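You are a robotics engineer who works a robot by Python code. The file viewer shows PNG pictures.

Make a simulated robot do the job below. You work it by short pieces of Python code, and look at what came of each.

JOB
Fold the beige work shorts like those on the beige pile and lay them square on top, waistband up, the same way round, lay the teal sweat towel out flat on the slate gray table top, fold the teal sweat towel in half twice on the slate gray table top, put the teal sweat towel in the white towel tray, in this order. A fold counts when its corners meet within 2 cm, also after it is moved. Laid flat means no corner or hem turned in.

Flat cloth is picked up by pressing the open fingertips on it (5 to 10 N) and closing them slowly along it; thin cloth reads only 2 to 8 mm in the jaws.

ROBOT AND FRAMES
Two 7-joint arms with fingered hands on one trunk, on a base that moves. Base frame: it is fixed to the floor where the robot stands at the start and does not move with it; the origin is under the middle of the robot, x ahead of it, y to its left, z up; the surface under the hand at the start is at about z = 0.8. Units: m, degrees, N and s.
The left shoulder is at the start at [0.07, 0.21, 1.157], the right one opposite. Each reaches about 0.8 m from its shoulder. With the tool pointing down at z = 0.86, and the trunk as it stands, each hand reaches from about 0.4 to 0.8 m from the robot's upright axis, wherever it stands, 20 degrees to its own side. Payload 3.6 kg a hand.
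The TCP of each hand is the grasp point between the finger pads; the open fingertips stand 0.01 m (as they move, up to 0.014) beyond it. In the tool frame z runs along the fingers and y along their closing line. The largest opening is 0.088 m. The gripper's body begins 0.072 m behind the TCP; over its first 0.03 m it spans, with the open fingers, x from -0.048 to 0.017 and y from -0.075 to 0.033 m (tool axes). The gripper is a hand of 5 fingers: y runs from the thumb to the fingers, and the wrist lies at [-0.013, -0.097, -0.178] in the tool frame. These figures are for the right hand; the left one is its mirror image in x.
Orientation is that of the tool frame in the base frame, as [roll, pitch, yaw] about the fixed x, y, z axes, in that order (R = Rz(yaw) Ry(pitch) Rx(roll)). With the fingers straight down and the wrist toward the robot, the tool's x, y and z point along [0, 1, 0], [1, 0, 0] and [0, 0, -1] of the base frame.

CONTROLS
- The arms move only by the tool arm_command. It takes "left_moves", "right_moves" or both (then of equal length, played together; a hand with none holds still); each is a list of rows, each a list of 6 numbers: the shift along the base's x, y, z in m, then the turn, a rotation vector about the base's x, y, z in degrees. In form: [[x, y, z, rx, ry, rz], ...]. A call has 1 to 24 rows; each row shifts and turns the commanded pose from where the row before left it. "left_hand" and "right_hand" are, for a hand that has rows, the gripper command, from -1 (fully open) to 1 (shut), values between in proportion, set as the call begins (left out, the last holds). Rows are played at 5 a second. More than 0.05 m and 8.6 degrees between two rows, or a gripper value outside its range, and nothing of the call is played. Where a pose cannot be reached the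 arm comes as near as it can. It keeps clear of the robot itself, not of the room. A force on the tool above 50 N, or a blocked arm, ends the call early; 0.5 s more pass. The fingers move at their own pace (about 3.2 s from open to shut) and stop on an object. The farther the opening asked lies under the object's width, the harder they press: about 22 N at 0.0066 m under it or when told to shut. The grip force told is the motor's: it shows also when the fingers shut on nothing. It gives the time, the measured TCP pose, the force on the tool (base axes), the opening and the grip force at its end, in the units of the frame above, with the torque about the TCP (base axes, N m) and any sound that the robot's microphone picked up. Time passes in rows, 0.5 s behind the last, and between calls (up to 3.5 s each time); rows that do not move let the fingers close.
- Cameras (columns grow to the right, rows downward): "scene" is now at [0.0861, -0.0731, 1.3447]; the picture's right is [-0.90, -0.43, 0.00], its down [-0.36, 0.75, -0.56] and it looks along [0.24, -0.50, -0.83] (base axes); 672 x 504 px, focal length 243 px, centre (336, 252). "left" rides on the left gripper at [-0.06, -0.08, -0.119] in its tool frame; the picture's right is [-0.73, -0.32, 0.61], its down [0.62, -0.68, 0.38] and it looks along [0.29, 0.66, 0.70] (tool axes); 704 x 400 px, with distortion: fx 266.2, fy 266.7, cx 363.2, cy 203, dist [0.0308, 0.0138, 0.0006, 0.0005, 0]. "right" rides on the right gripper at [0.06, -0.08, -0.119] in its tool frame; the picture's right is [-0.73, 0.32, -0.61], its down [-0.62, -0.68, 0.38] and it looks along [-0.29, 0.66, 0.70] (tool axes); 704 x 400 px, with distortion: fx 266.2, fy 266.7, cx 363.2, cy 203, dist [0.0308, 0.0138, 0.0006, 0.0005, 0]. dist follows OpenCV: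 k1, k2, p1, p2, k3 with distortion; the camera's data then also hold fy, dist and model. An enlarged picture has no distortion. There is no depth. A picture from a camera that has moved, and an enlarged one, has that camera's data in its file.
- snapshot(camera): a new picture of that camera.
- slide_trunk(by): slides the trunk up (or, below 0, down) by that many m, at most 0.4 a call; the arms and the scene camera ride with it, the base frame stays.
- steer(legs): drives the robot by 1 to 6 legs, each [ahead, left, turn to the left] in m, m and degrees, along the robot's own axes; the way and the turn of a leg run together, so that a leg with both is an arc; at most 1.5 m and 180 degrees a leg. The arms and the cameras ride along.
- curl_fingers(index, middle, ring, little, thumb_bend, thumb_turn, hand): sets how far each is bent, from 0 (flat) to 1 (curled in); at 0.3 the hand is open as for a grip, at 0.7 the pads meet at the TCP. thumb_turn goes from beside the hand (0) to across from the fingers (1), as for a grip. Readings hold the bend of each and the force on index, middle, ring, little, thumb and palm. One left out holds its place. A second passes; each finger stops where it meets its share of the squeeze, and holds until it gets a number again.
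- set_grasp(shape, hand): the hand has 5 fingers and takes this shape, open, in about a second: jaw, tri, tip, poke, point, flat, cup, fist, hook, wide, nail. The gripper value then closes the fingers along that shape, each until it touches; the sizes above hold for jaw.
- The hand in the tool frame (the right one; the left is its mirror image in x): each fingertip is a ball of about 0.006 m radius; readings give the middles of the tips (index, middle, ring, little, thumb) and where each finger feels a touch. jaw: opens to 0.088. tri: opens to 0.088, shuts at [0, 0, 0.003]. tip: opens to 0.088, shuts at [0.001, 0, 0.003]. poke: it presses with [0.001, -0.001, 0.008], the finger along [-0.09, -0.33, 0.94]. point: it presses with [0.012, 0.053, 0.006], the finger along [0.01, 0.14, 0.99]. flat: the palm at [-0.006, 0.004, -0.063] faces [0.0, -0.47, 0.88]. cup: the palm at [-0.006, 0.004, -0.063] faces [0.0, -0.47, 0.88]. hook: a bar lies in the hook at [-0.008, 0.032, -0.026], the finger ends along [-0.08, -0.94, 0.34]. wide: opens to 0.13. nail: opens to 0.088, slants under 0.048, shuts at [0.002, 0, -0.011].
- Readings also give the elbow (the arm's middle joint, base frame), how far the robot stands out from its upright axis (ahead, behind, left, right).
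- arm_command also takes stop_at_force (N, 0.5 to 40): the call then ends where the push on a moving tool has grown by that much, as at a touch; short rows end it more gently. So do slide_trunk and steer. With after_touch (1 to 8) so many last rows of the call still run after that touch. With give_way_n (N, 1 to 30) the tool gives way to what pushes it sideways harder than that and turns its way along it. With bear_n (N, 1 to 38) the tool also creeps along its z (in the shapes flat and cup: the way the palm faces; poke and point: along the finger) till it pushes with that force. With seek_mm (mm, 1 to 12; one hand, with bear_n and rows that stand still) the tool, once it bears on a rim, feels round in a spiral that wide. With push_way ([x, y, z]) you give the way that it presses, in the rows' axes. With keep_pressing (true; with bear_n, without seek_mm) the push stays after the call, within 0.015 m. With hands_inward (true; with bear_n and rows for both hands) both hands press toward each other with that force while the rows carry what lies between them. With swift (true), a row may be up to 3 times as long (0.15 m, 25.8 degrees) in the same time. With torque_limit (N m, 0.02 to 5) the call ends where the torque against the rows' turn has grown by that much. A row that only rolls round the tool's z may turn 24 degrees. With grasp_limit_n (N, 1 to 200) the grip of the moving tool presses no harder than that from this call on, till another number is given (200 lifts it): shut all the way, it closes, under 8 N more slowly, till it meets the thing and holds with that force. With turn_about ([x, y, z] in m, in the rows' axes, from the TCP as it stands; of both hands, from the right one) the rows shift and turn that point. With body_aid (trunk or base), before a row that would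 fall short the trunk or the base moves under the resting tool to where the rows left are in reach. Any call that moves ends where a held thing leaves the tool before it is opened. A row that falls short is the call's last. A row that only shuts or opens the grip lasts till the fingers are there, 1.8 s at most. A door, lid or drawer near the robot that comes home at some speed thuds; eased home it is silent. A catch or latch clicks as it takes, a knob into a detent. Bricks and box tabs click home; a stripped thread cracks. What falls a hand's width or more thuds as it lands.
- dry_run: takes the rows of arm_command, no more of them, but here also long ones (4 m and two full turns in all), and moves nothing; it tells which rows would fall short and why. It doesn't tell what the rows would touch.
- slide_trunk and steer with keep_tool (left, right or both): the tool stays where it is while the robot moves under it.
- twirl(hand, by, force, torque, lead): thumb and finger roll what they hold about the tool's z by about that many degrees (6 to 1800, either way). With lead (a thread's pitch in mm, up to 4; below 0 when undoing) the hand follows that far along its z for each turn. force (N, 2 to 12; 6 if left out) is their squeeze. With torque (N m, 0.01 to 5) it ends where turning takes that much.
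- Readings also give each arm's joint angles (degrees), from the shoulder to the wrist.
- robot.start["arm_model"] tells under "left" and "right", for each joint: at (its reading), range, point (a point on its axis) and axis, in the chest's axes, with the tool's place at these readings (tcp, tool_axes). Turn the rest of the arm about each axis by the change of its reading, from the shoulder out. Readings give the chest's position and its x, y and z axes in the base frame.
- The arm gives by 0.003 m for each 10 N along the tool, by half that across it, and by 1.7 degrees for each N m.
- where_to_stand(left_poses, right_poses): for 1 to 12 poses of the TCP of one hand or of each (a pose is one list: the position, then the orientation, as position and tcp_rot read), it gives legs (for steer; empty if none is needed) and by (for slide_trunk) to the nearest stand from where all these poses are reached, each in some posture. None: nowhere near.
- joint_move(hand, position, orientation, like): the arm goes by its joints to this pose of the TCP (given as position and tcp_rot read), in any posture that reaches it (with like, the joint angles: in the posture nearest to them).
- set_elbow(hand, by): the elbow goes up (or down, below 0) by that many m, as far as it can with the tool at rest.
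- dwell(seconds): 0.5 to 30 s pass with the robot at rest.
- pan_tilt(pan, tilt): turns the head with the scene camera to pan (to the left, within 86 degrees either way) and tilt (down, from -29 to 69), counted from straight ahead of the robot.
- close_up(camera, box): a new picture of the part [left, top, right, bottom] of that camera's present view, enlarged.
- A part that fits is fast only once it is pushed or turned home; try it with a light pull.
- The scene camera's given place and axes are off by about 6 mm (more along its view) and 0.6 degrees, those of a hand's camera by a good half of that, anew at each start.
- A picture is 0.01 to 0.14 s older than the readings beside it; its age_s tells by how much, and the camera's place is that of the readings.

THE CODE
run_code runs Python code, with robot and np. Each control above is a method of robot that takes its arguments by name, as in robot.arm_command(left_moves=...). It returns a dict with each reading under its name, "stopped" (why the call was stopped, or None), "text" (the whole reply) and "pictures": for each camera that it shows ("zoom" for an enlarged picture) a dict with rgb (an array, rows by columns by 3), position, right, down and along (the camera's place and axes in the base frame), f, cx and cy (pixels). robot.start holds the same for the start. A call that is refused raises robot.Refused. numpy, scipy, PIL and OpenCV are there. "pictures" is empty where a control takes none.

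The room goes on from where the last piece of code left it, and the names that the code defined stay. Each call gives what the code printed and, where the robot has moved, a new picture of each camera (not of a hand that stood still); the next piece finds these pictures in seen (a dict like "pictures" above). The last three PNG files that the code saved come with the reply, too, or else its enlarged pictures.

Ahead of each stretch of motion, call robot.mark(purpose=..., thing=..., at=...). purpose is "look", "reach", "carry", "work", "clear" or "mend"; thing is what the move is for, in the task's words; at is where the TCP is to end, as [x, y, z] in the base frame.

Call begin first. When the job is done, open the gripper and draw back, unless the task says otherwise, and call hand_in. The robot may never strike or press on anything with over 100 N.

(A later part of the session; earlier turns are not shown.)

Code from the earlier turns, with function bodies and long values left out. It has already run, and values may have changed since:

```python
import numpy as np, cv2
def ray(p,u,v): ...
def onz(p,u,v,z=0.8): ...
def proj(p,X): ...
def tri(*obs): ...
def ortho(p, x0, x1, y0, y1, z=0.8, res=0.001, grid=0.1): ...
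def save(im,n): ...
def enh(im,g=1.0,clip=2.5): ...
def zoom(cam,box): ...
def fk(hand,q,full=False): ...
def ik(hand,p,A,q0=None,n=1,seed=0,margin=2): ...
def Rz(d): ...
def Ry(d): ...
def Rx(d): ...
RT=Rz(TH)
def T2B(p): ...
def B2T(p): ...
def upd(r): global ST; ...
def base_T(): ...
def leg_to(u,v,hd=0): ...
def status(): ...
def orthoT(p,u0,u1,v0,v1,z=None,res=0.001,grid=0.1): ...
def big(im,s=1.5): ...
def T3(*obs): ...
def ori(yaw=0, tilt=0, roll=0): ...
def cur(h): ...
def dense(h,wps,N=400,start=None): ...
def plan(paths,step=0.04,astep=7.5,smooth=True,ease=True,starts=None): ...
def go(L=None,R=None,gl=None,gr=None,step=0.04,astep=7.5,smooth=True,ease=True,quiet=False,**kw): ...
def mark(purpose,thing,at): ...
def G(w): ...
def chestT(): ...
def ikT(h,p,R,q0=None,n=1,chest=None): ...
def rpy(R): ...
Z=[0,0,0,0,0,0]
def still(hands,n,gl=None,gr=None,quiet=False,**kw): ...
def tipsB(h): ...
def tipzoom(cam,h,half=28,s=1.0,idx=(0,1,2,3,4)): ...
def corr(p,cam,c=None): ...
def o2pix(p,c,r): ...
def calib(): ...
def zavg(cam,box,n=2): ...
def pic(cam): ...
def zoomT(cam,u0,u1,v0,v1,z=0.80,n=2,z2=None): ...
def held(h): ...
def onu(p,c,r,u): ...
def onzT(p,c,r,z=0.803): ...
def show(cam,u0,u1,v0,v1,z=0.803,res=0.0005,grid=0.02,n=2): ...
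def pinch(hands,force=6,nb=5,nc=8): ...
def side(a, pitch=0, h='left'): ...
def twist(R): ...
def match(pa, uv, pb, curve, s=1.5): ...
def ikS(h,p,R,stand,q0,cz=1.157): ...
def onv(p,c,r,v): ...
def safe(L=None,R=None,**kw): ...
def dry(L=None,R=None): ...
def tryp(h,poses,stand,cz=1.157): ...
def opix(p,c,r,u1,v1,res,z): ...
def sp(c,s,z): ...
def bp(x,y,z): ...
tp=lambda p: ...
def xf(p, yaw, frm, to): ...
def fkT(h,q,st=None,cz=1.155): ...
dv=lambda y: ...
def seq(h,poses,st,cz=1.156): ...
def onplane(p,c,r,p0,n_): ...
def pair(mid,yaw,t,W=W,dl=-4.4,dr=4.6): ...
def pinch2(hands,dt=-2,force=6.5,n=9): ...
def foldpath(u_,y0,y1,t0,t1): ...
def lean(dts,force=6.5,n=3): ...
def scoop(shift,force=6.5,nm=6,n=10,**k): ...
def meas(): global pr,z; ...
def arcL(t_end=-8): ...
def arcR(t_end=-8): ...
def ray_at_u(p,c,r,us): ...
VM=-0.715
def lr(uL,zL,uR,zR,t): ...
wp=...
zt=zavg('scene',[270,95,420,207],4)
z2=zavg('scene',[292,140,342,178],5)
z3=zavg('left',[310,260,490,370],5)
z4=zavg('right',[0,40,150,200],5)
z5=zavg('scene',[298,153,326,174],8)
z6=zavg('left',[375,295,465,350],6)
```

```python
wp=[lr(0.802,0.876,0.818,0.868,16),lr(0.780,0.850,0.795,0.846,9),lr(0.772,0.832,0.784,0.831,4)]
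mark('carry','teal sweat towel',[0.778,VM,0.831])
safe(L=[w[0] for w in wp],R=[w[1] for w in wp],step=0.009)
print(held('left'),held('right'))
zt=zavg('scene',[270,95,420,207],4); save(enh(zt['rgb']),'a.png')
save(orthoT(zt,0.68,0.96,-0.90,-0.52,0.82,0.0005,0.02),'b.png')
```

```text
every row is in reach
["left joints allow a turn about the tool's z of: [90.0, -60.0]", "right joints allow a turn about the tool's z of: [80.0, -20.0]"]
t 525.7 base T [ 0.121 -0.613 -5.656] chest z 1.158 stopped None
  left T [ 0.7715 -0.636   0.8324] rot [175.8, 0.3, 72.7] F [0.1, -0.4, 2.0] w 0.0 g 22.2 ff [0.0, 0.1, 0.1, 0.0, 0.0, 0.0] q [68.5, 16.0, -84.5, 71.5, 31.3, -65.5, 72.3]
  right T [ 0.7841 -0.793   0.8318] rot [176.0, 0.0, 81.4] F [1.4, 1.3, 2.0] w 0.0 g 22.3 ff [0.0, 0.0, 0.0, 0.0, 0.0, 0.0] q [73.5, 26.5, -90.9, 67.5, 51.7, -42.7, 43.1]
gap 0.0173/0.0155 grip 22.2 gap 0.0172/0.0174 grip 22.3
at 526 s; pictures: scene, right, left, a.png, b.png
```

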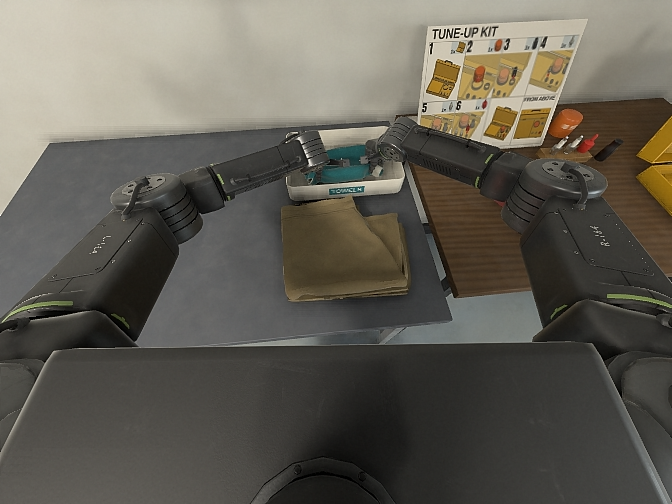

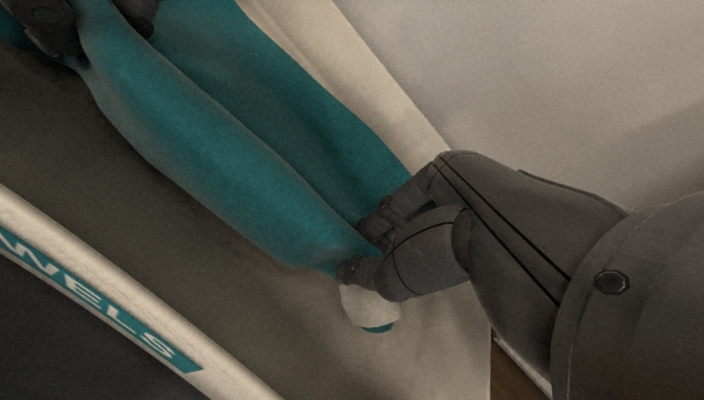

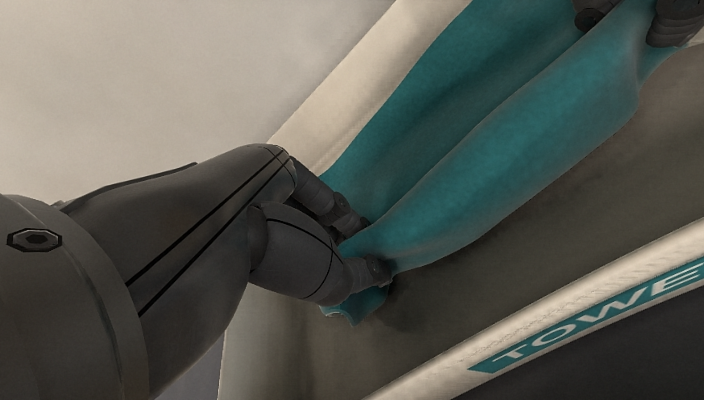

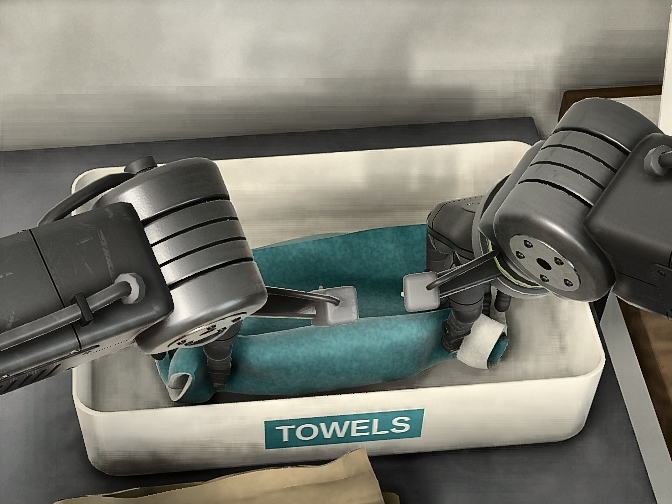

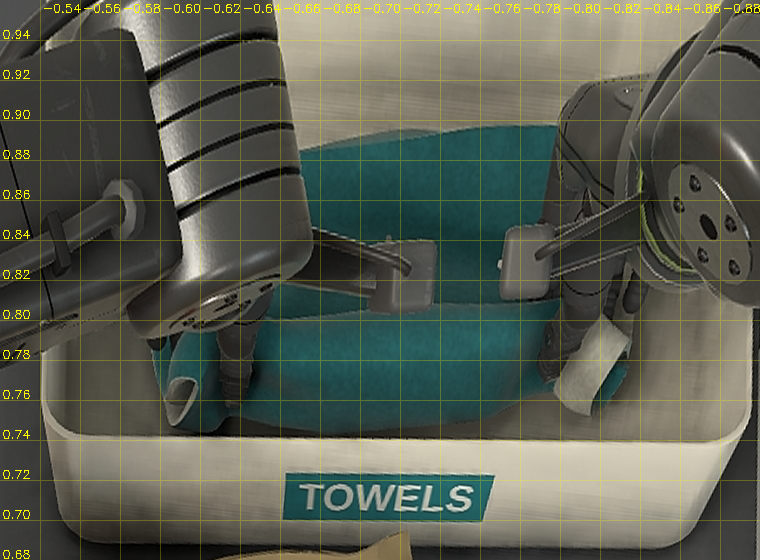

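```python
mark('clear','teal sweat towel',[0.776,VM,0.85])
up=[0,0,0.003,0,0,0]
r=upd(robot.arm_command(left_moves=[Z]*4+[up]*6,right_moves=[Z]*4+[up]*6,left_hand=G(0.046),right_hand=G(0.046)))
status()
zt=zavg('scene',[270,95,420,207],4); save(enh(zt['rgb']),'a.png')
```

```text
t 528.8 base T [ 0.121 -0.613 -5.656] chest z 1.158 stopped None
  left T [ 0.7716 -0.6362  0.8498] rot [175.9, 0.3, 72.8] F [0.1, 0.0, 0.0] w 0.0462 g 0.0 ff [0.1, 0.1, 0.0, 0.1, 0.0, 0.0] q [69.8, 16.7, -83.5, 73.4, 32.5, -67.6, 71.5]
  right T [ 0.7839 -0.7932  0.8484] rot [176.2, 0.0, 81.4] F [0.1, 0.7, -0.3] w 0.0455 g 0.1 ff [0.0, 0.0, 0.1, 0.0, 0.0, 0.0] q [74.9, 27.4, -90.1, 69.5, 52.7, -44.9, 42.7]
at 529 s; pictures: scene, right, left, a.png
```

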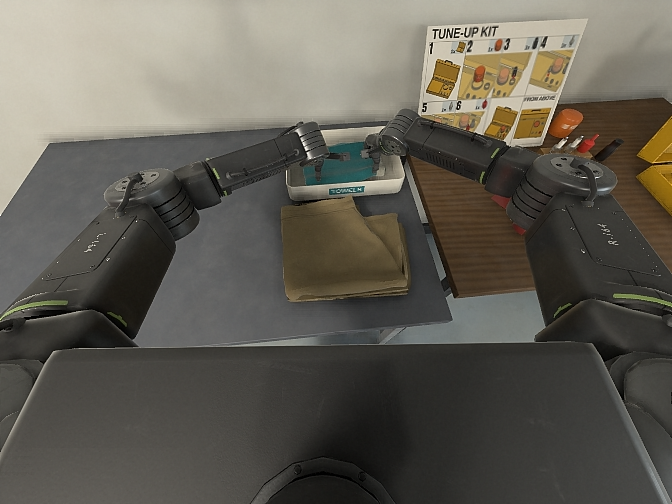

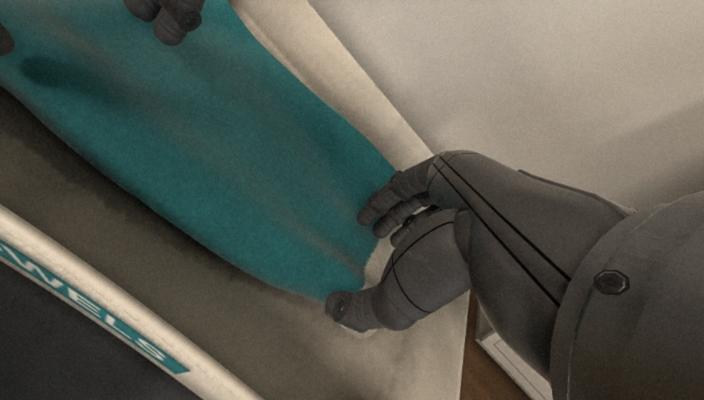

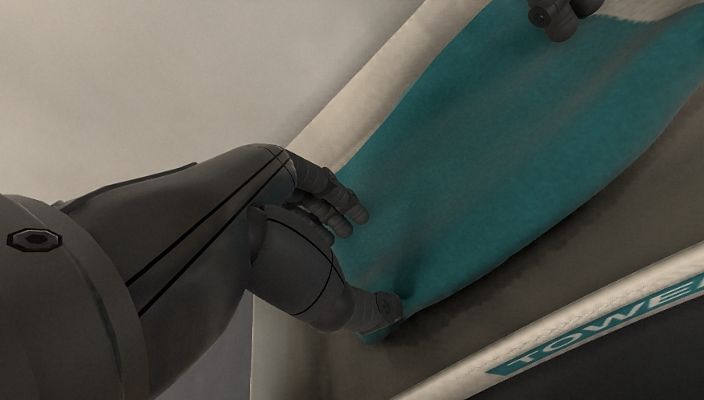

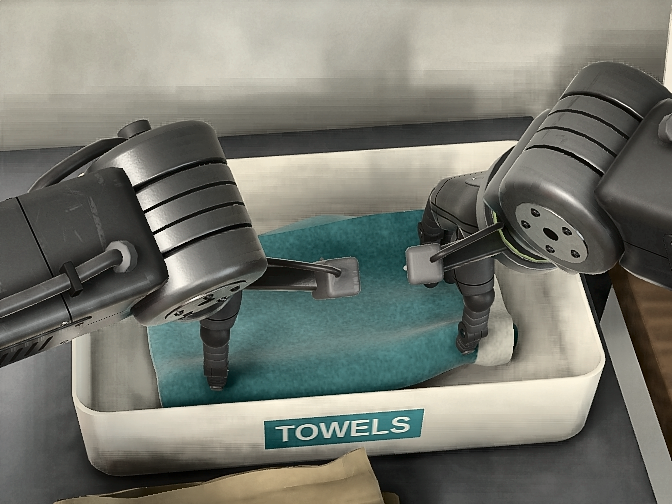

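```python
mark('clear','teal sweat towel',[0.81,VM,0.98])
L=[([0.776,-0.634,0.89],ori(-2,6)),([0.815,-0.625,0.975],ori(-4,12))]
R=[([0.786,-0.795,0.89],ori(7,6)),([0.815,-0.80,0.975],ori(4,12))]
safe(L=L,R=R,step=0.025)
zt=zavg('scene',[275,115,415,205],6); save(enh(zt['rgb']),'a.png')
save(orthoT(zt,0.68,0.96,-0.90,-0.52,0.82,0.0004,0.02),'b.png')
```

```text
every row is in reach
["left joints allow a turn about the tool's z of: [90.0, -60.0]", "right joints allow a turn about the tool's z of: [80.0, -70.0]"]
t 530.8 base T [ 0.121 -0.613 -5.656] chest z 1.1567 stopped None
  left T [ 0.8155 -0.625   0.9753] rot [168.2, -0.2, 69.0] F [-0.2, 0.0, 0.0] w 0.0462 g 0.0 ff [0.0, 0.0, 0.0, 0.0, 0.1, 0.0] q [81.1, 19.4, -80.2, 74.9, 37.6, -68.3, 62.9]
  right T [ 0.8154 -0.7997  0.9753] rot [167.8, -0.1, 77.5] F [0.4, 0.7, -0.1] w 0.0455 g 0.0 ff [0.0, 0.0, 0.0, 0.0, 0.0, 0.0] q [84.9, 29.4, -86.3, 74.0, 52.0, -51.1, 46.6]
at 531 s; pictures: scene, right, left, a.png, b.png
```

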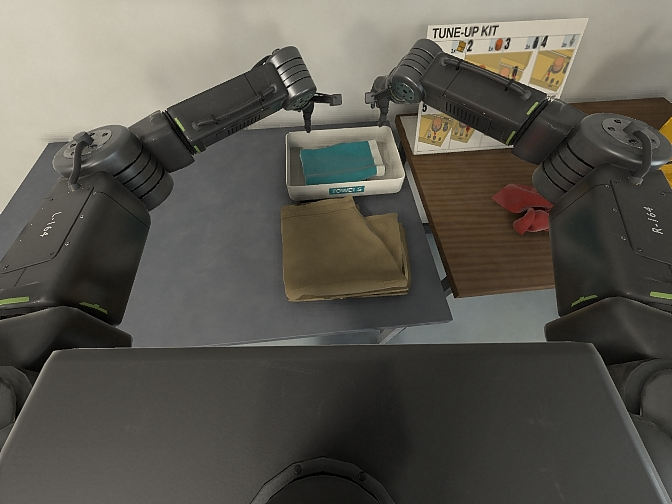

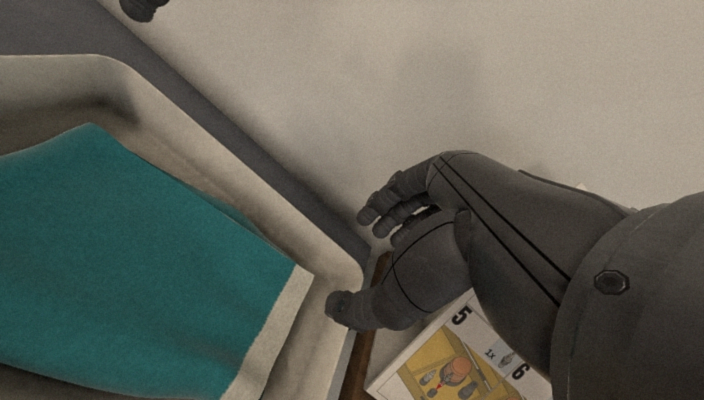

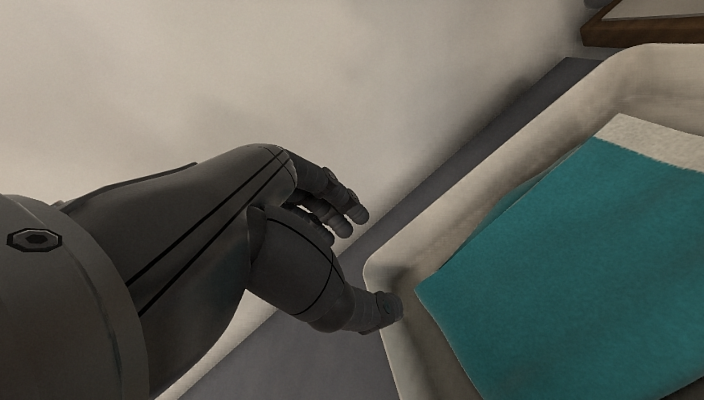

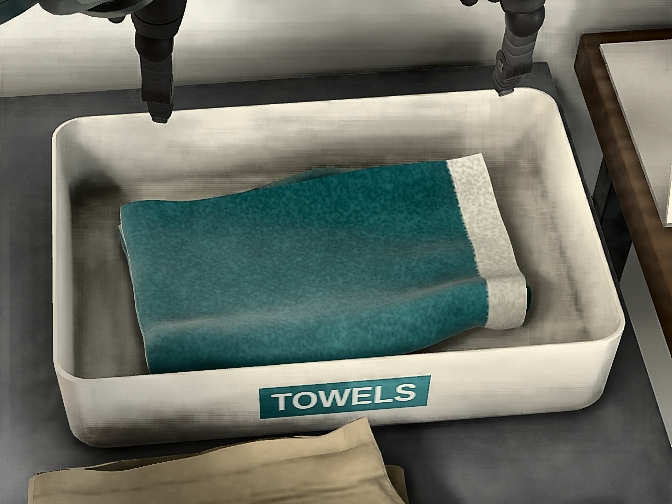

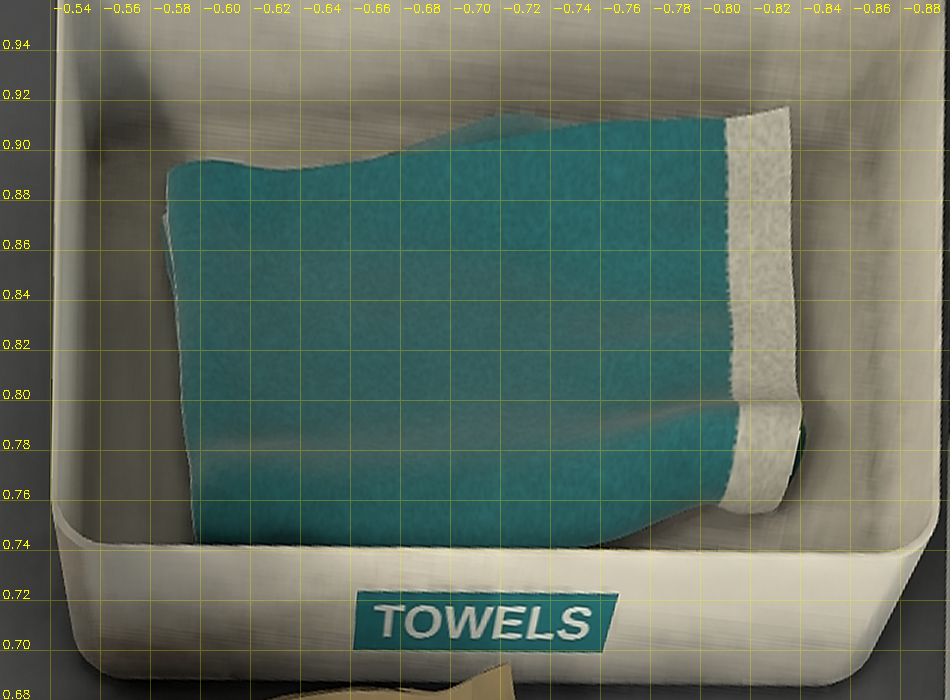

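```python
sR=zavg('scene',[358,132,394,159],8); save(enh(sR['rgb']),'a.png')
lR=zavg('left',[560,90,680,170],6); save(enh(lR['rgb']),'b.png')
rR=zavg('right',[240,230,350,330],6); save(enh(rR['rgb']),'c.png')
```

```text
at 531 s; pictures: a.png, b.png, c.png
```

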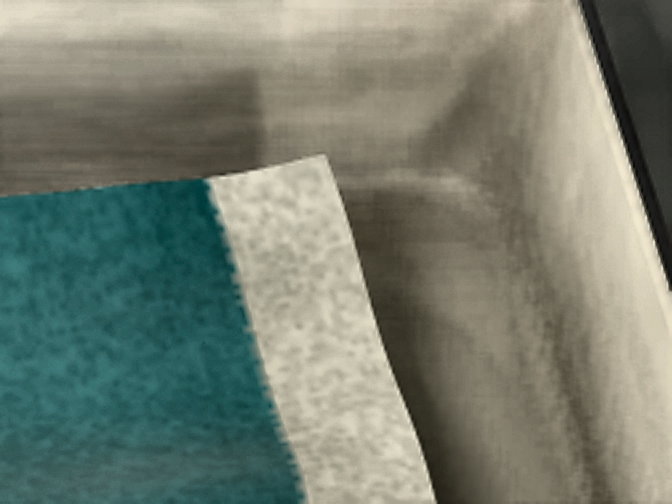

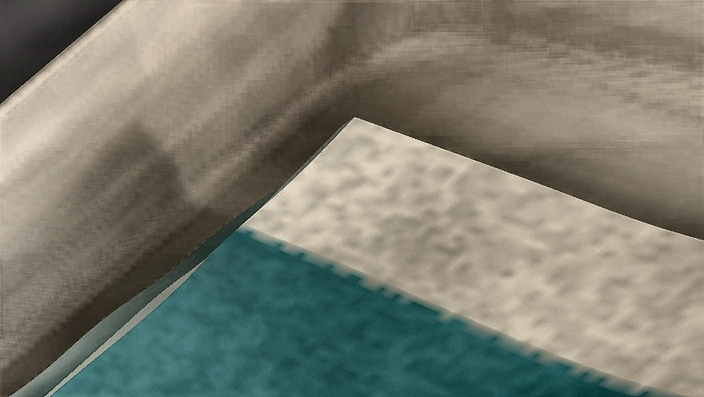

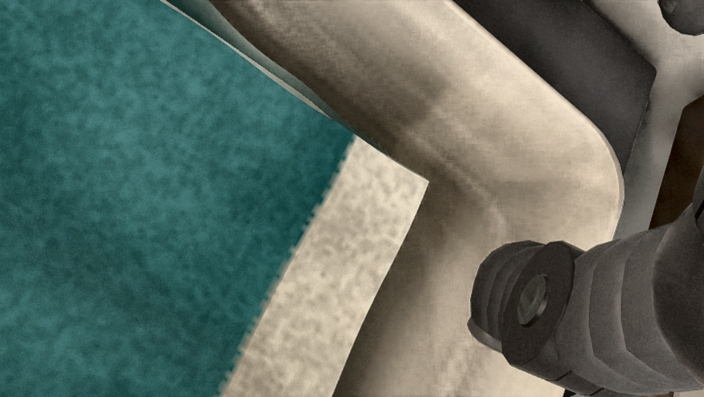

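```python
sL=zavg('scene',[290,140,326,167],8); save(enh(sL['rgb']),'a.png')
lL=zavg('left',[390,250,500,330],6); save(enh(lL['rgb']),'b.png')
rL=zavg('right',[20,100,160,185],6); save(enh(rL['rgb']),'c.png')
```

```text
at 531 s; pictures: a.png, b.png, c.png
```

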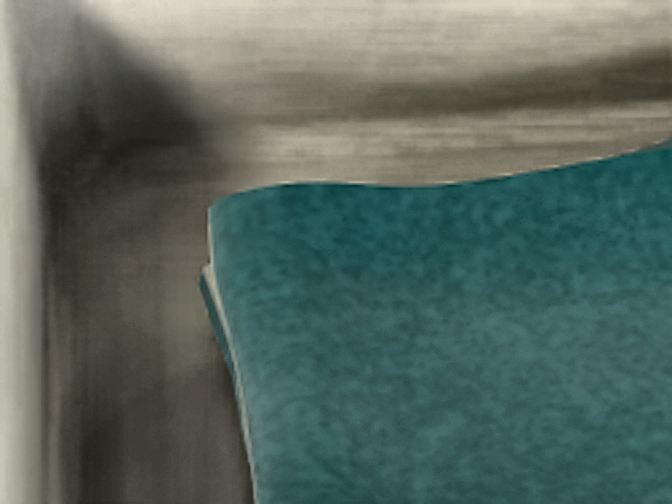

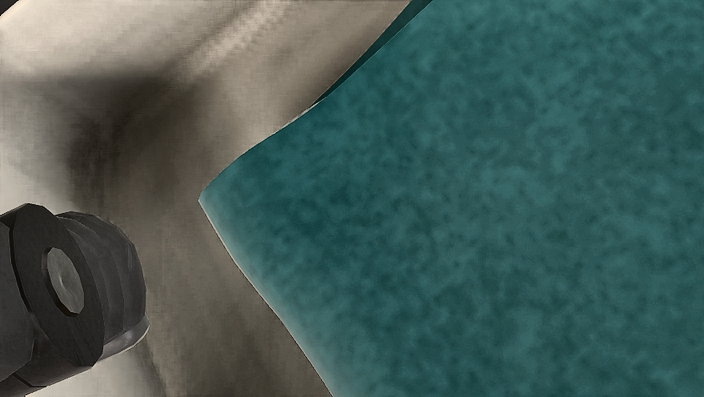

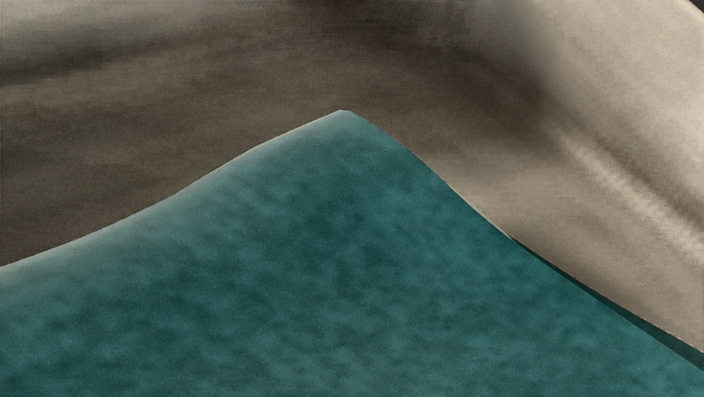

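```python
print('A',T3((sR,325,155),(lR,355,117)),T3((sR,325,155),(rR,429,181)),T3((lR,355,117),(rR,429,181)))
print('stripe',T3((sR,208,178),(lR,240,226)),T3((lR,240,226),(rR,355,136)))
print('topL',T3((sL,210,207),(lL,199,201)),T3((sL,210,207),(rL,340,110)),T3((lL,199,201),(rL,340,110)))
for zz in (0.806,0.812,0.818): print('lowL',zz,np.round(onzT(sL,203,270,zz),4))
for zz in (0.806,0.815,0.825): print('B?',zz,np.round(onzT(lR,345,123,zz),4),np.round(onzT(lR,275,192,zz),4),np.round(onzT(rR,429,181,zz),4))
print(B2T(lR['position']),B2T(rR['position']))
pl=pic('left');pr=pic('right')
save(enh(orthoT(pl,0.70,0.95,-0.88,-0.55,0.825,0.0004,0.02)),'a.png')
save(enh(orthoT(pr,0.70,0.95,-0.88,-0.55,0.825,0.0004,0.02)),'b.png')
sN=zavg('scene',[362,158,398,185],8); save(enh(sN['rgb']),'c.png')
```

```text
A (array([ 0.8845, -0.8256,  0.8449]), array([0.0003, 0.0003])) (array([ 0.8894, -0.8272,  0.8414]), array([0.0001, 0.0001])) (array([ 0.885 , -0.8254,  0.8455]), array([0.0009, 0.0009]))
stripe (array([ 0.8839, -0.8025,  0.8422]), array([0.0004, 0.0004])) (array([ 0.884 , -0.802 ,  0.8428]), array([0.0006, 0.0006]))
topL (array([ 0.8777, -0.5876,  0.8313]), array([0.0007, 0.0007])) (array([ 0.8795, -0.5877,  0.8301]), array([0.0008, 0.0008])) (array([ 0.8814, -0.5855,  0.8277]), array([0.0005, 0.0005]))
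lowL 0.806 [ 0.8896 -0.5841  0.806 ]
lowL 0.812 [ 0.8824 -0.5845  0.812 ]
lowL 0.818 [ 0.8753 -0.585   0.818 ]
B? 0.806 [ 0.9143 -0.8485  0.806 ] [ 0.9119 -0.8305  0.806 ] [ 0.9169 -0.8394  0.806 ]
B? 0.815 [ 0.9074 -0.8428  0.815 ] [ 0.9051 -0.8253  0.815 ] [ 0.9099 -0.8362  0.815 ]
B? 0.825 [ 0.8998 -0.8364  0.825 ] [ 0.8976 -0.8197  0.825 ] [ 0.9021 -0.8327  0.825 ]
[ 0.71   -0.6785  1.0738] [ 0.7059 -0.7446  1.0773]
at 531 s; pictures: a.png, b.png, c.png
```

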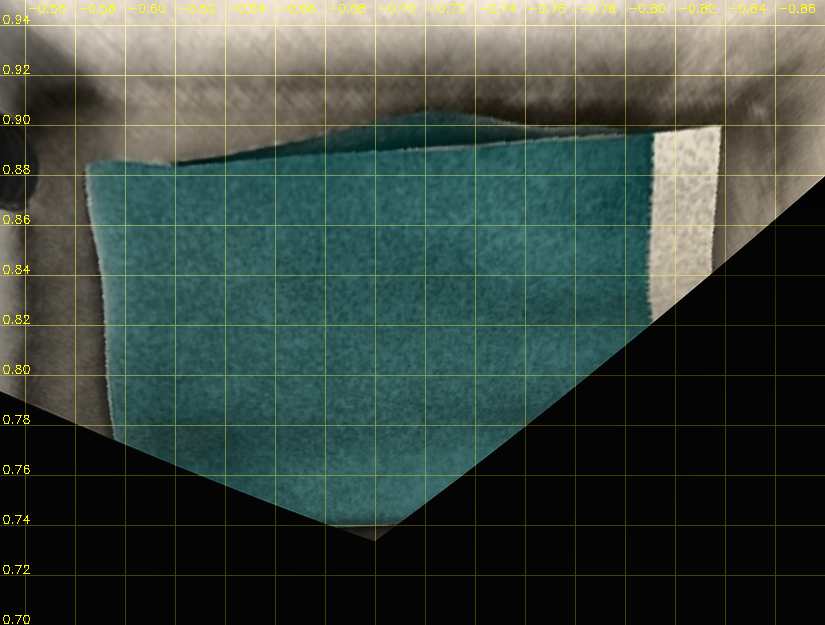

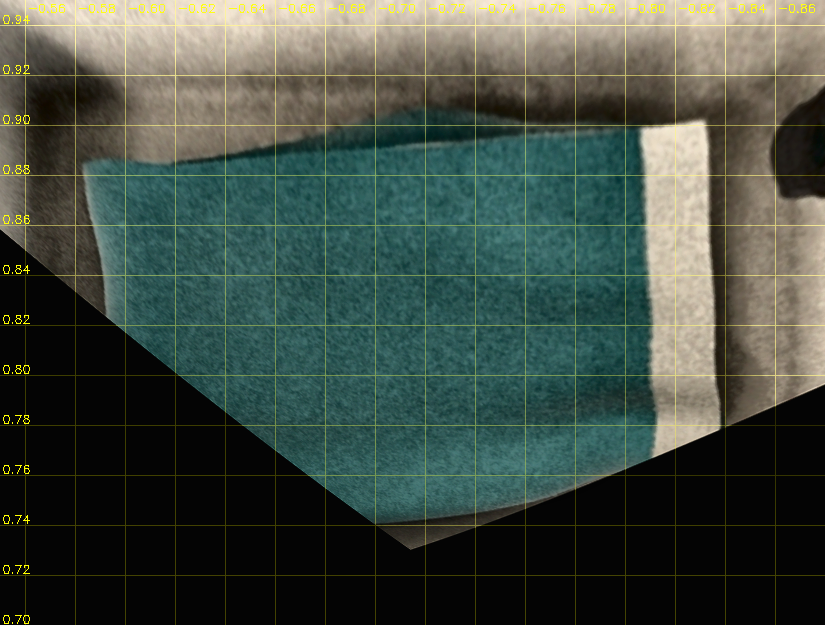

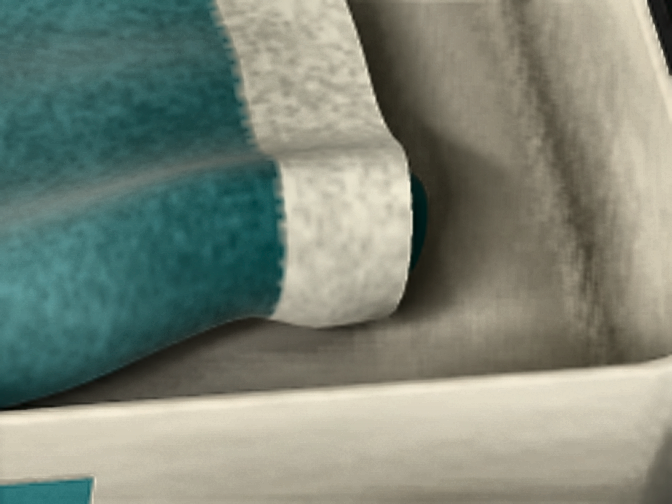

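```python
ps=pic('scene'); pr=pic('right')
print('poster bl',T3((ps,414,155),(pr,366,393)))
zp=zavg('scene',[380,10,600,175],3); save(zp['rgb'],'a.png')
for zz in (0.80,0.82,0.84): print(zz,np.round(onzT(ps,414,155,zz),3),np.round(onzT(ps,540,145,zz),3),np.round(onzT(ps,455,296,zz),3))
```

```text
poster bl (array([ 0.8306, -0.9436,  0.8211]), array([0.001, 0.001]))
0.8 [ 0.853 -0.955  0.8  ] [ 0.853 -1.388  0.8  ] [ 0.377 -0.927  0.8  ]
0.82 [ 0.831 -0.943  0.82 ] [ 0.83  -1.361  0.82 ] [ 0.372 -0.916  0.82 ]
0.84 [ 0.809 -0.931  0.84 ] [ 0.808 -1.334  0.84 ] [ 0.367 -0.905  0.84 ]
(h, p, R, stand, q0, cz=1.157)
at 531 s; pictures: a.png
```

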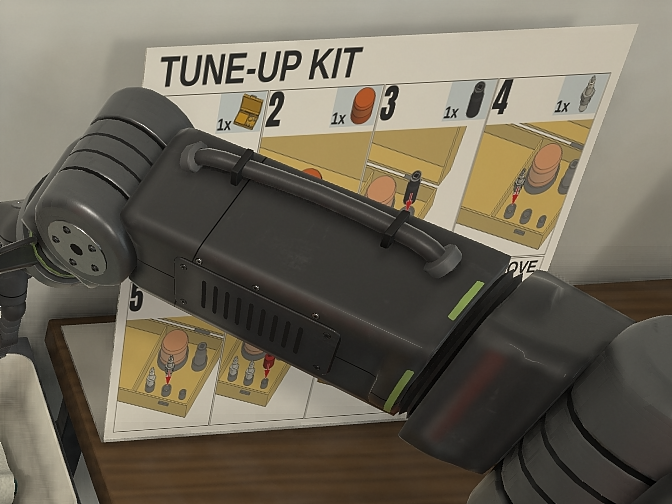

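```python
o=B2T(ps['position']); q=onzT(ps,427,25,0.8); d=q-o; print('poster top',o+d*(-0.943-o[1])/d[1])
camp=np.array([0.06,-0.08,-0.119]); cr=np.array([-0.73,0.32,-0.61]); cd=np.array([-0.62,-0.68,0.38]); ca=np.array([-0.29,0.66,0.70])
keys=np.array([[0,0,0.01],[0.02,0.05,0.01],[-0.048,0.05,0.0],[0,-0.05,0.01],[-0.048,0.062,-0.05],[0.02,0.062,-0.05],[-0.048,0.033,-0.1],[-0.048,-0.075,-0.1],[0.08,-0.08,-0.119],[-0.06,-0.06,-0.178],[-0.013,-0.14,-0.17],[-0.06,-0.12,-0.15]])
tg=[np.array([0.885,-0.826,0.82]),np.array([0.77,-0.83,0.82])]
res=[]
p0,R0=cur('right')
for yaw in (0,15,30,45,60):
  for tilt in (0,10,20,30):
    for roll in (-30,-15,0,15,30):
      R=ori(yaw,tilt,roll)
      for u in np.arange(0.68,0.85,0.02):
        for v in np.arange(-1.02,-0.82,0.02):
          for zz in np.arange(0.89,0.99,0.02):
            p=np.array([u,v,zz]); K=p+keys@R.T
            if K[:,2].min()<0.888: continue
            m=K[:,1]<-0.90
            if m.any() and (K[m,0]-(0.83+(K[m,2]-0.82)*0.45)).max()>-0.05: continue
            c=p+R@camp; ok=True
            for t in tg:
                dd=R.T@(t-c); a=dd@ca
                if a<=0: ok=False;break
                x=363+266*(dd@cr)/a; y=203+266*(dd@cd)/a
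                if not(15<x<315 and 15<y<390): ok=False;break
            if not ok: continue
            dd=tg[0]-c; ang=np.degrees(np.arctan2(dd[1],-dd[2])); gr=dd[1]/np.linalg.norm(dd)
            if ang>40: continue
            cost=-gr+0.5*np.linalg.norm(p-p0)+0.001*(abs(yaw)+abs(roll)+abs(tilt-12))
            res.append((cost,yaw,tilt,roll,round(u,2),round(v,2),round(zz,2),round(ang),round(gr,2),np.round(c,3)))
res.sort(key=lambda r:r[0]); bT=base_T()
for r_ in res[:14]: print(r_[1:],seq('right',[(list(r_[4:7]),ori(*r_[1:4]))],bT))
```

```text
poster top [ 0.9907 -0.943   1.0819]
(60, 30, 15, np.float64(0.82), np.float64(-0.9), np.float64(0.97), 38, np.float64(0.55), array([ 0.729, -1.003,  1.043])) 5.0/21/11/-76
(60, 30, 0, np.float64(0.84), np.float64(-0.9), np.float64(0.95), 39, np.float64(0.53), array([ 0.724, -0.982,  1.013])) 3.3/20/11/-66
(0, 0, 30, np.float64(0.76), np.float64(-1.02), np.float64(0.93), 40, np.float64(0.54), array([ 0.68 , -1.028,  1.063])) 0.0/44/41/-54
(60, 30, 0, np.float64(0.82), np.float64(-0.9), np.float64(0.95), 39, np.float64(0.51), array([ 0.704, -0.982,  1.013])) 1.9/20/11/-69
(30, 10, 15, np.float64(0.76), np.float64(-1.02), np.float64(0.97), 40, np.float64(0.54), array([ 0.659, -1.047,  1.085])) 0.0/35/21/-71
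(60, 30, 0, np.float64(0.84), np.float64(-0.9), np.float64(0.97), 36, np.float64(0.5), array([ 0.724, -0.982,  1.033])) 3.1/20/11/-67
(0, 10, 30, np.float64(0.78), np.float64(-1.02), np.float64(0.97), 37, np.float64(0.51), array([ 0.678, -1.028,  1.087])) 0.0/45/45/-49
(0, 10, 30, np.float64(0.76), np.float64(-1.02), np.float64(0.95), 39, np.float64(0.51), array([ 0.658, -1.028,  1.067])) 0.0/50/53/-45
(45, 10, 0, np.float64(0.78), np.float64(-1.0), np.float64(0.97), 39, np.float64(0.52), array([ 0.667, -1.028,  1.073])) 0.0/32/23/-68
(15, 0, 30, np.float64(0.76), np.float64(-1.02), np.float64(0.97), 38, np.float64(0.54), array([ 0.685, -1.048,  1.103])) 0.8/30/11/-74
(0, 20, 30, np.float64(0.78), np.float64(-1.02), np.float64(0.97), 39, np.float64(0.52), array([ 0.659, -1.028,  1.068])) 0.0/46/53/-46
(15, 10, 30, np.float64(0.76), np.float64(-0.98), np.float64(0.93), 40, np.float64(0.51), array([ 0.664, -1.014,  1.047])) 0.0/41/39/-57
(30, 10, 15, np.float64(0.76), np.float64(-1.0), np.float64(0.95), 39, np.float64(0.52), array([ 0.659, -1.027,  1.065])) 0.0/38/32/-64
(30, 30, 30, np.float64(0.78), np.float64(-0.94), np.float64(0.97), 40, np.float64(0.51), array([ 0.666, -1.014,  1.045])) 0.2/26/11/-75
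at 531 s; pictures: none, as the robot has not moved
```

```python
mark('look','teal sweat towel',[0.77,-0.98,0.94])
safe(R=[([0.78,-0.88,0.962],ori(4,11,13)),([0.77,-0.98,0.94],ori(5,10,28))],step=0.03)
pr=pic('right')
def px(p,pt):
    d=T2B(np.array(pt))-np.array(p['position']); a=d@np.array(p['along'])
    return p['cx']+p['f']*(d@np.array(p['right']))/a, p['cy']+p['f']*(d@np.array(p['down']))/a
c1=px(pr,[0.885,-0.826,0.825]); c2=px(pr,[0.77,-0.83,0.825]); print(c1,c2)
rS=zavg('right',[int(c1[0]-55),int(c1[1]-35),int(c1[0]+55),int(c1[1]+35)],8); save(enh(rS['rgb']),'a.png')
cm=(np.array(c1)+np.array(c2))/2
rT=zavg('right',[int(cm[0]-110),int(cm[1]-70),int(cm[0]+110),int(cm[1]+70)],6); save(enh(rT['rgb']),'b.png')
```

```text
every row is in reach
["right joints allow a turn about the tool's z of: [100.0, -30.0]"]
t 533.0 base T [ 0.121 -0.613 -5.656] chest z 1.1574 stopped None
  left T [ 0.8153 -0.6255  0.9751] rot [168.2, -0.2, 69.1] F [-0.2, 0.0, 0.5] w 0.0462 g 0.0 ff [0.0, 0.0, 0.1, 0.0, 0.1, 0.0] q [81.0, 19.4, -80.3, 74.9, 37.5, -68.2, 63.0]
  right T [ 0.7699 -0.9814  0.9395] rot [168.8, -27.3, 83.5] F [0.8, 1.4, 0.4] w 0.0455 g 0.1 ff [0.0, 0.0, 0.0, 0.1, 0.0, 0.0] q [69.2, 47.5, -66.0, 56.1, 110.6, -46.2, -13.4]
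(np.float64(261.321383564191), np.float64(195.02313052329416)) (np.float64(184.0614292681053), np.float64(258.6125966628577))
at 533 s; pictures: scene, right, a.png, b.png
```

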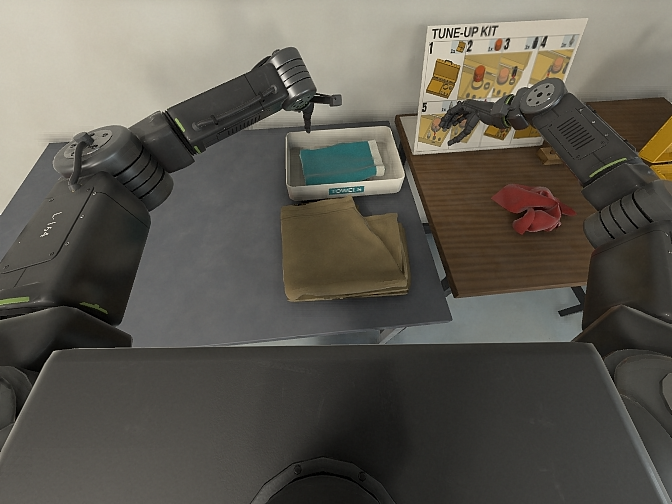

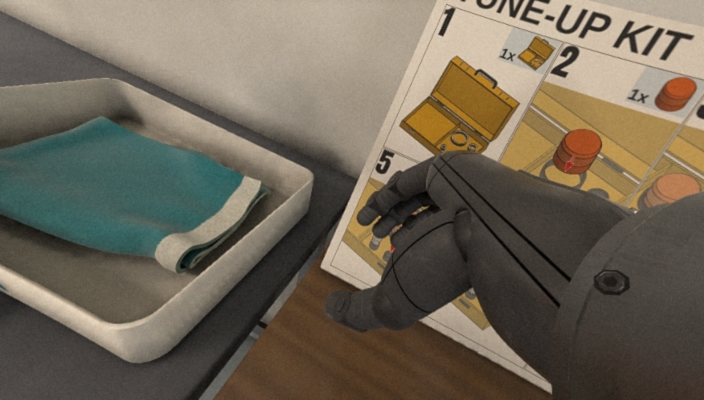

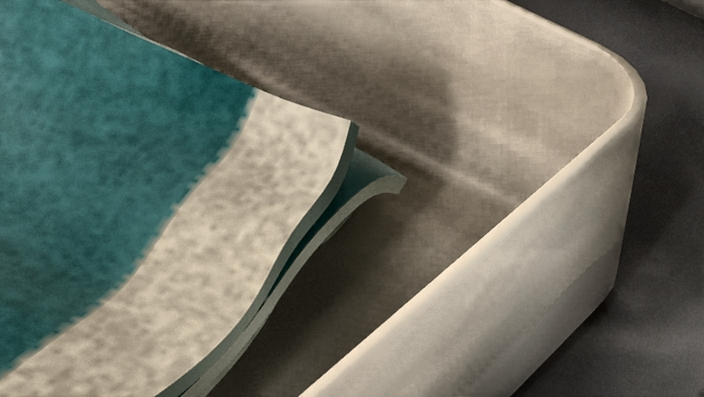

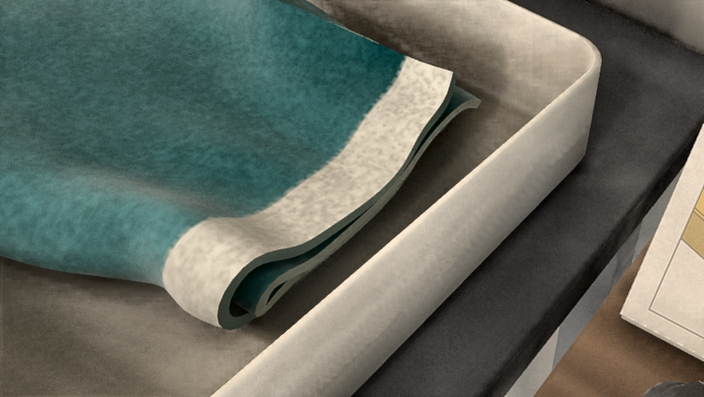

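```python
rU=zavg('right',[222,172,282,232],16)
im=rU['rgb'].astype(float); g=np.clip((im/110.0),0,1)**0.8*255; save(g.astype(np.uint8),'a.png')
rV=zavg('right',[160,222,230,282],16)
im=rV['rgb'].astype(float); g=np.clip((im/110.0),0,1)**0.8*255; save(g.astype(np.uint8),'b.png')
print('A',T3((rS,351,121),(sR,325,155)),T3((rS,351,121),(lR,355,117)))
def at_v(p,c,r,vs):
    o=B2T(p['position']); q=onzT(p,c,r,0.8); d=q-o
    return [np.round(o+d*(v-o[1])/d[1],4).tolist() for v in vs]
print('B',at_v(rS,405,178,[-0.825,-0.83,-0.835,-0.84]))
print('B via left',T3((rS,405,178),(lR,349,121)))
print('D vanish',at_v(rS,328,242,[-0.82,-0.825,-0.83,-0.835]))
print(B2T(rS['position']))
```

```text
A (array([ 0.8852, -0.8258,  0.8457]), array([0.0008, 0.0008])) (array([ 0.8851, -0.8255,  0.8455]), array([0.001, 0.001]))
B [[0.9069, -0.825, 0.8164], [0.8997, -0.83, 0.8237], [0.8925, -0.835, 0.831], [0.8853, -0.84, 0.8383]]
B via left (array([ 0.8951, -0.8337,  0.8295]), array([0.0008, 0.0008]))
D vanish [[0.8858, -0.82, 0.8079], [0.8795, -0.825, 0.8152], [0.8731, -0.83, 0.8226], [0.8667, -0.835, 0.8299]]
[ 0.6665 -0.9919  1.0609]
at 533 s; pictures: a.png, b.png
```

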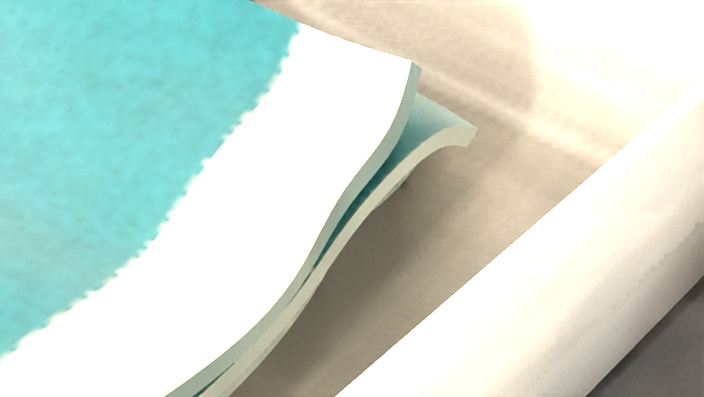

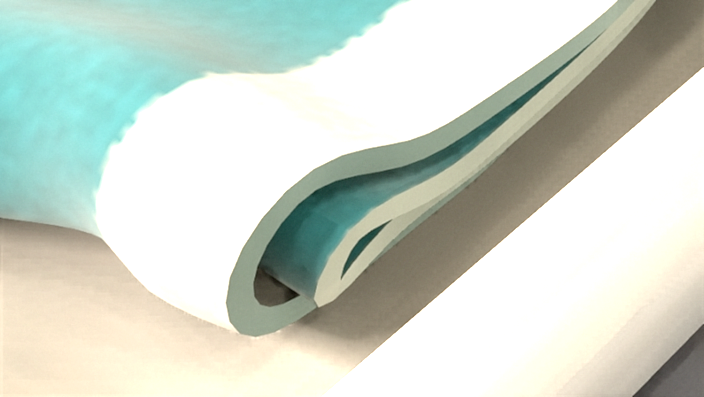

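```python
rT=zavg('right',[150,160,290,290],12)
o_=orthoT(rT,0.73,0.94,-0.88,-0.78,0.809,0.0003,0.01); o_=np.array(o_); save(np.rot90(o_,1).copy(),'a.png')
# side profile on plane v=-0.832
def prof(p,v,u0=0.73,u1=0.93,z0=0.795,z1=0.865,res=0.0002):
    us=np.arange(u0,u1,res); zs=np.arange(z1,z0,-res); U,Zz=np.meshgrid(us,zs)
    pts=np.stack([U,np.full_like(U,v),Zz],-1)@RT.T
    d=pts-np.array(p['position']); a=d@np.array(p['along'])
    x=p['cx']+p['f']*(d@np.array(p['right']))/a; y=p['cy']+p['f']*(d@np.array(p['down']))/a
    im=cv2.remap(p['rgb'],x.astype(np.float32),y.astype(np.float32),cv2.INTER_LINEAR)
    im=(np.clip(im/140.0,0,1)**0.8*255).astype(np.uint8).copy()
    for u in np.arange(np.ceil(u0*100)/100,u1,0.01):
        c=int((u-u0)/res); cv2.line(im,(c,0),(c,8),(255,255,0),1); cv2.putText(im,'%.2f'%u,(c+1,20),0,0.35,(255,0,0),1)
    for zz in np.arange(np.ceil(z0*100)/100,z1,0.01):
        r=int((z1-zz)/res); cv2.line(im,(0,r),(im.shape[1],r),(200,200,0),1); cv2.putText(im,'%.2f'%zz,(1,r-2),0,0.35,(255,0,0),1)
    return im
import cv2
print(np.allclose(T2B(np.array([0.8,-0.8,0.8])),np.array([0.8,-0.8,0.8])@RT.T))
save(prof(rT,-0.833),'b.png')
print('inner apex',T3((sN,414,262),(rV,322,303)),T3((sN,427,215),(rV,345,232)))
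print('outer',T3((sN,395,318),(rV,240,328)),T3((sN,411,175),(rV,285,185)),T3((sN,392,135),(rV,420,135)))
```

```text
True
inner apex (array([ 0.7713, -0.8379,  0.8169]), array([0.0003, 0.0003])) (array([ 0.7755, -0.8388,  0.8266]), array([0.0015, 0.0015]))
outer (array([ 0.7624, -0.8321,  0.8142]), array([0.0015, 0.0015])) (array([ 0.7729, -0.8336,  0.8379]), array([0.0004, 0.0004])) (array([ 0.7925, -0.8354,  0.8297]), array([0.0008, 0.0008]))
at 533 s; pictures: a.png, b.png
```

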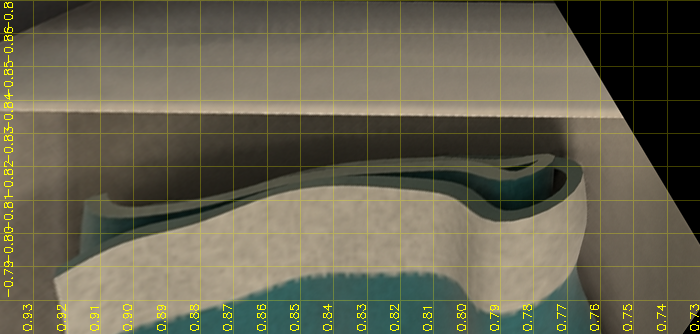

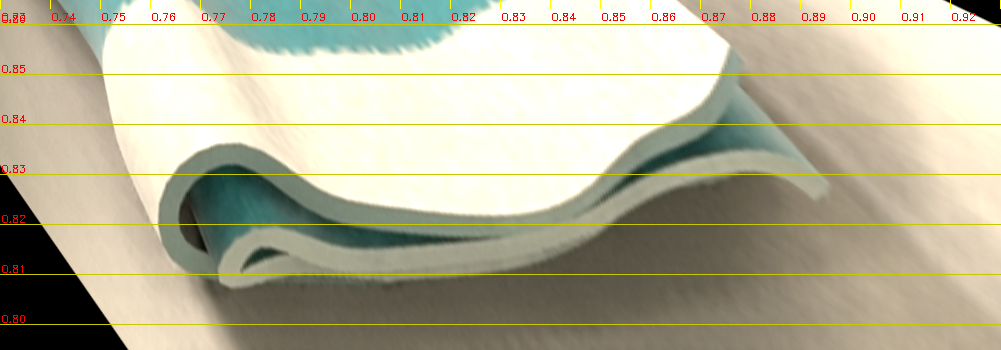

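```python
for st in [(-0.06,-0.20,0),(-0.10,-0.20,0),(-0.15,-0.20,0)]:
    Ls=[];Rs=[]
    for (u,zz,t) in [(0.40,0.98,30),(0.31,0.90,35),(0.33,0.85,25),(0.42,0.828,0),(0.36,0.87,35),(0.30,0.81,52),(0.325,0.805,52),(0.36,0.87,45),(0.49,0.93,30),(0.60,0.87,15),(0.65,0.82,5),(0.39,0.83,10)]:
        l,r_=pair([u,-0.20,zz],0,t,W=0.16); Ls.append(l); Rs.append(r_)
    print(st); print('  L',seq('left',Ls,st)); print('  R',seq('right',Rs,st))
```

```text
(-0.06, -0.2, 0)
  L 0.2/14/140/-78 6.0/-20/141/-78 4.0/25/137/-78 0.0/17/115/-51 0.0/39/135/-78 0.0/40/121/-77 0.0/39/118/-75 0.0/41/131/-76 0.0/33/119/-75 0.0/21/82/-62 0.0/7/49/-53 0.0/38/125/-78
  R 0.2/16/141/-78 6.2/-20/141/-78 3.9/27/138/-78 0.0/18/115/-50 0.0/41/135/-78 0.0/40/121/-74 0.0/39/118/-71 0.0/40/131/-72 0.0/29/120/-73 0.0/17/83/-63 0.0/5/49/-54 0.0/40/125/-78
(-0.1, -0.2, 0)
  L 0.0/29/133/-78 0.0/35/140/-78 0.0/33/132/-77 0.0/32/106/-78 0.0/40/129/-78 0.0/40/118/-78 0.0/39/115/-76 0.0/41/126/-76 0.0/34/111/-70 0.0/18/69/-54 0.4/-6/11/-36 19.3/-20/4/-69
  R 0.0/32/133/-78 0.0/36/141/-78 0.0/35/132/-77 0.0/32/107/-78 0.0/41/129/-77 0.0/40/118/-75 0.0/39/115/-73 0.0/41/126/-73 0.0/32/111/-69 0.0/17/69/-55 0.4/-6/11/-36 19.4/-20/4/-68
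(-0.15, -0.2, 0)
  L 0.0/40/123/-77 0.0/38/133/-78 0.0/36/124/-75 0.0/24/94/-77 0.0/36/121/-70 0.0/37/113/-67 0.0/35/109/-64 0.0/36/118/-64 0.0/25/99/-63 0.0/6/46/-46 4.4/-6/11/-30 16.1/-17/4/-60
  R 0.0/40/123/-75 0.0/39/133/-78 0.0/37/124/-75 0.0/26/95/-76 0.0/37/121/-69 0.0/37/113/-67 0.0/36/109/-64 0.0/37/119/-64 0.0/26/99/-62 0.0/6/47/-46 4.4/-6/11/-30 16.1/-16/4/-60
at 533 s; pictures: none, as the robot has not moved
```

```python
mark('mend','teal sweat towel',[0.768,-0.636,0.858])
safe(L=[([0.775,-0.634,0.91],ori(-3,7)),([0.768,-0.636,0.858],ori(-3,5))],gl=G(0.06),step=0.025)
pr=pic('right'); save(enh(pr['rgb']),'a.png')
pl=pic('left'); save(enh(orthoT(pl,0.68,0.90,-0.86,-0.56,0.815,0.0004,0.02)),'b.png')
zt=zavg('scene',[280,150,360,210],5); save(enh(zt['rgb']),'c.png')
print(np.round(tipsB('left')@RT,4))
```

```text
every row is in reach
["left joints allow a turn about the tool's z of: [100.0, -70.0]"]
t 534.8 base T [ 0.121 -0.613 -5.656] chest z 1.1573 stopped None
  left T [ 0.7678 -0.6358  0.8579] rot [174.7, -0.2, 70.2] F [0.1, 0.3, 0.7] w 0.0625 g 0.0 ff [0.0, 0.1, 0.0, 0.0, 0.0, 0.0] q [70.6, 18.4, -84.2, 76.7, 32.3, -67.3, 70.7]
  right T [ 0.7702 -0.9814  0.9399] rot [168.9, -27.2, 83.4] F [0.6, 1.1, 0.6] w 0.0455 g 0.0 ff [0.0, 0.1, 0.1, 0.0, 0.0, 0.1] q [69.3, 47.4, -66.0, 56.0, 110.5, -46.3, -13.3]
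[[ 0.8032 -0.6424  0.858 ]
 [ 0.8044 -0.6272  0.8579]
 [ 0.8052 -0.6145  0.8611]
 [ 0.8067 -0.602   0.873 ]
 [ 0.7311 -0.6345  0.8503]]
at 535 s; pictures: scene, left, a.png, b.png, c.png
```

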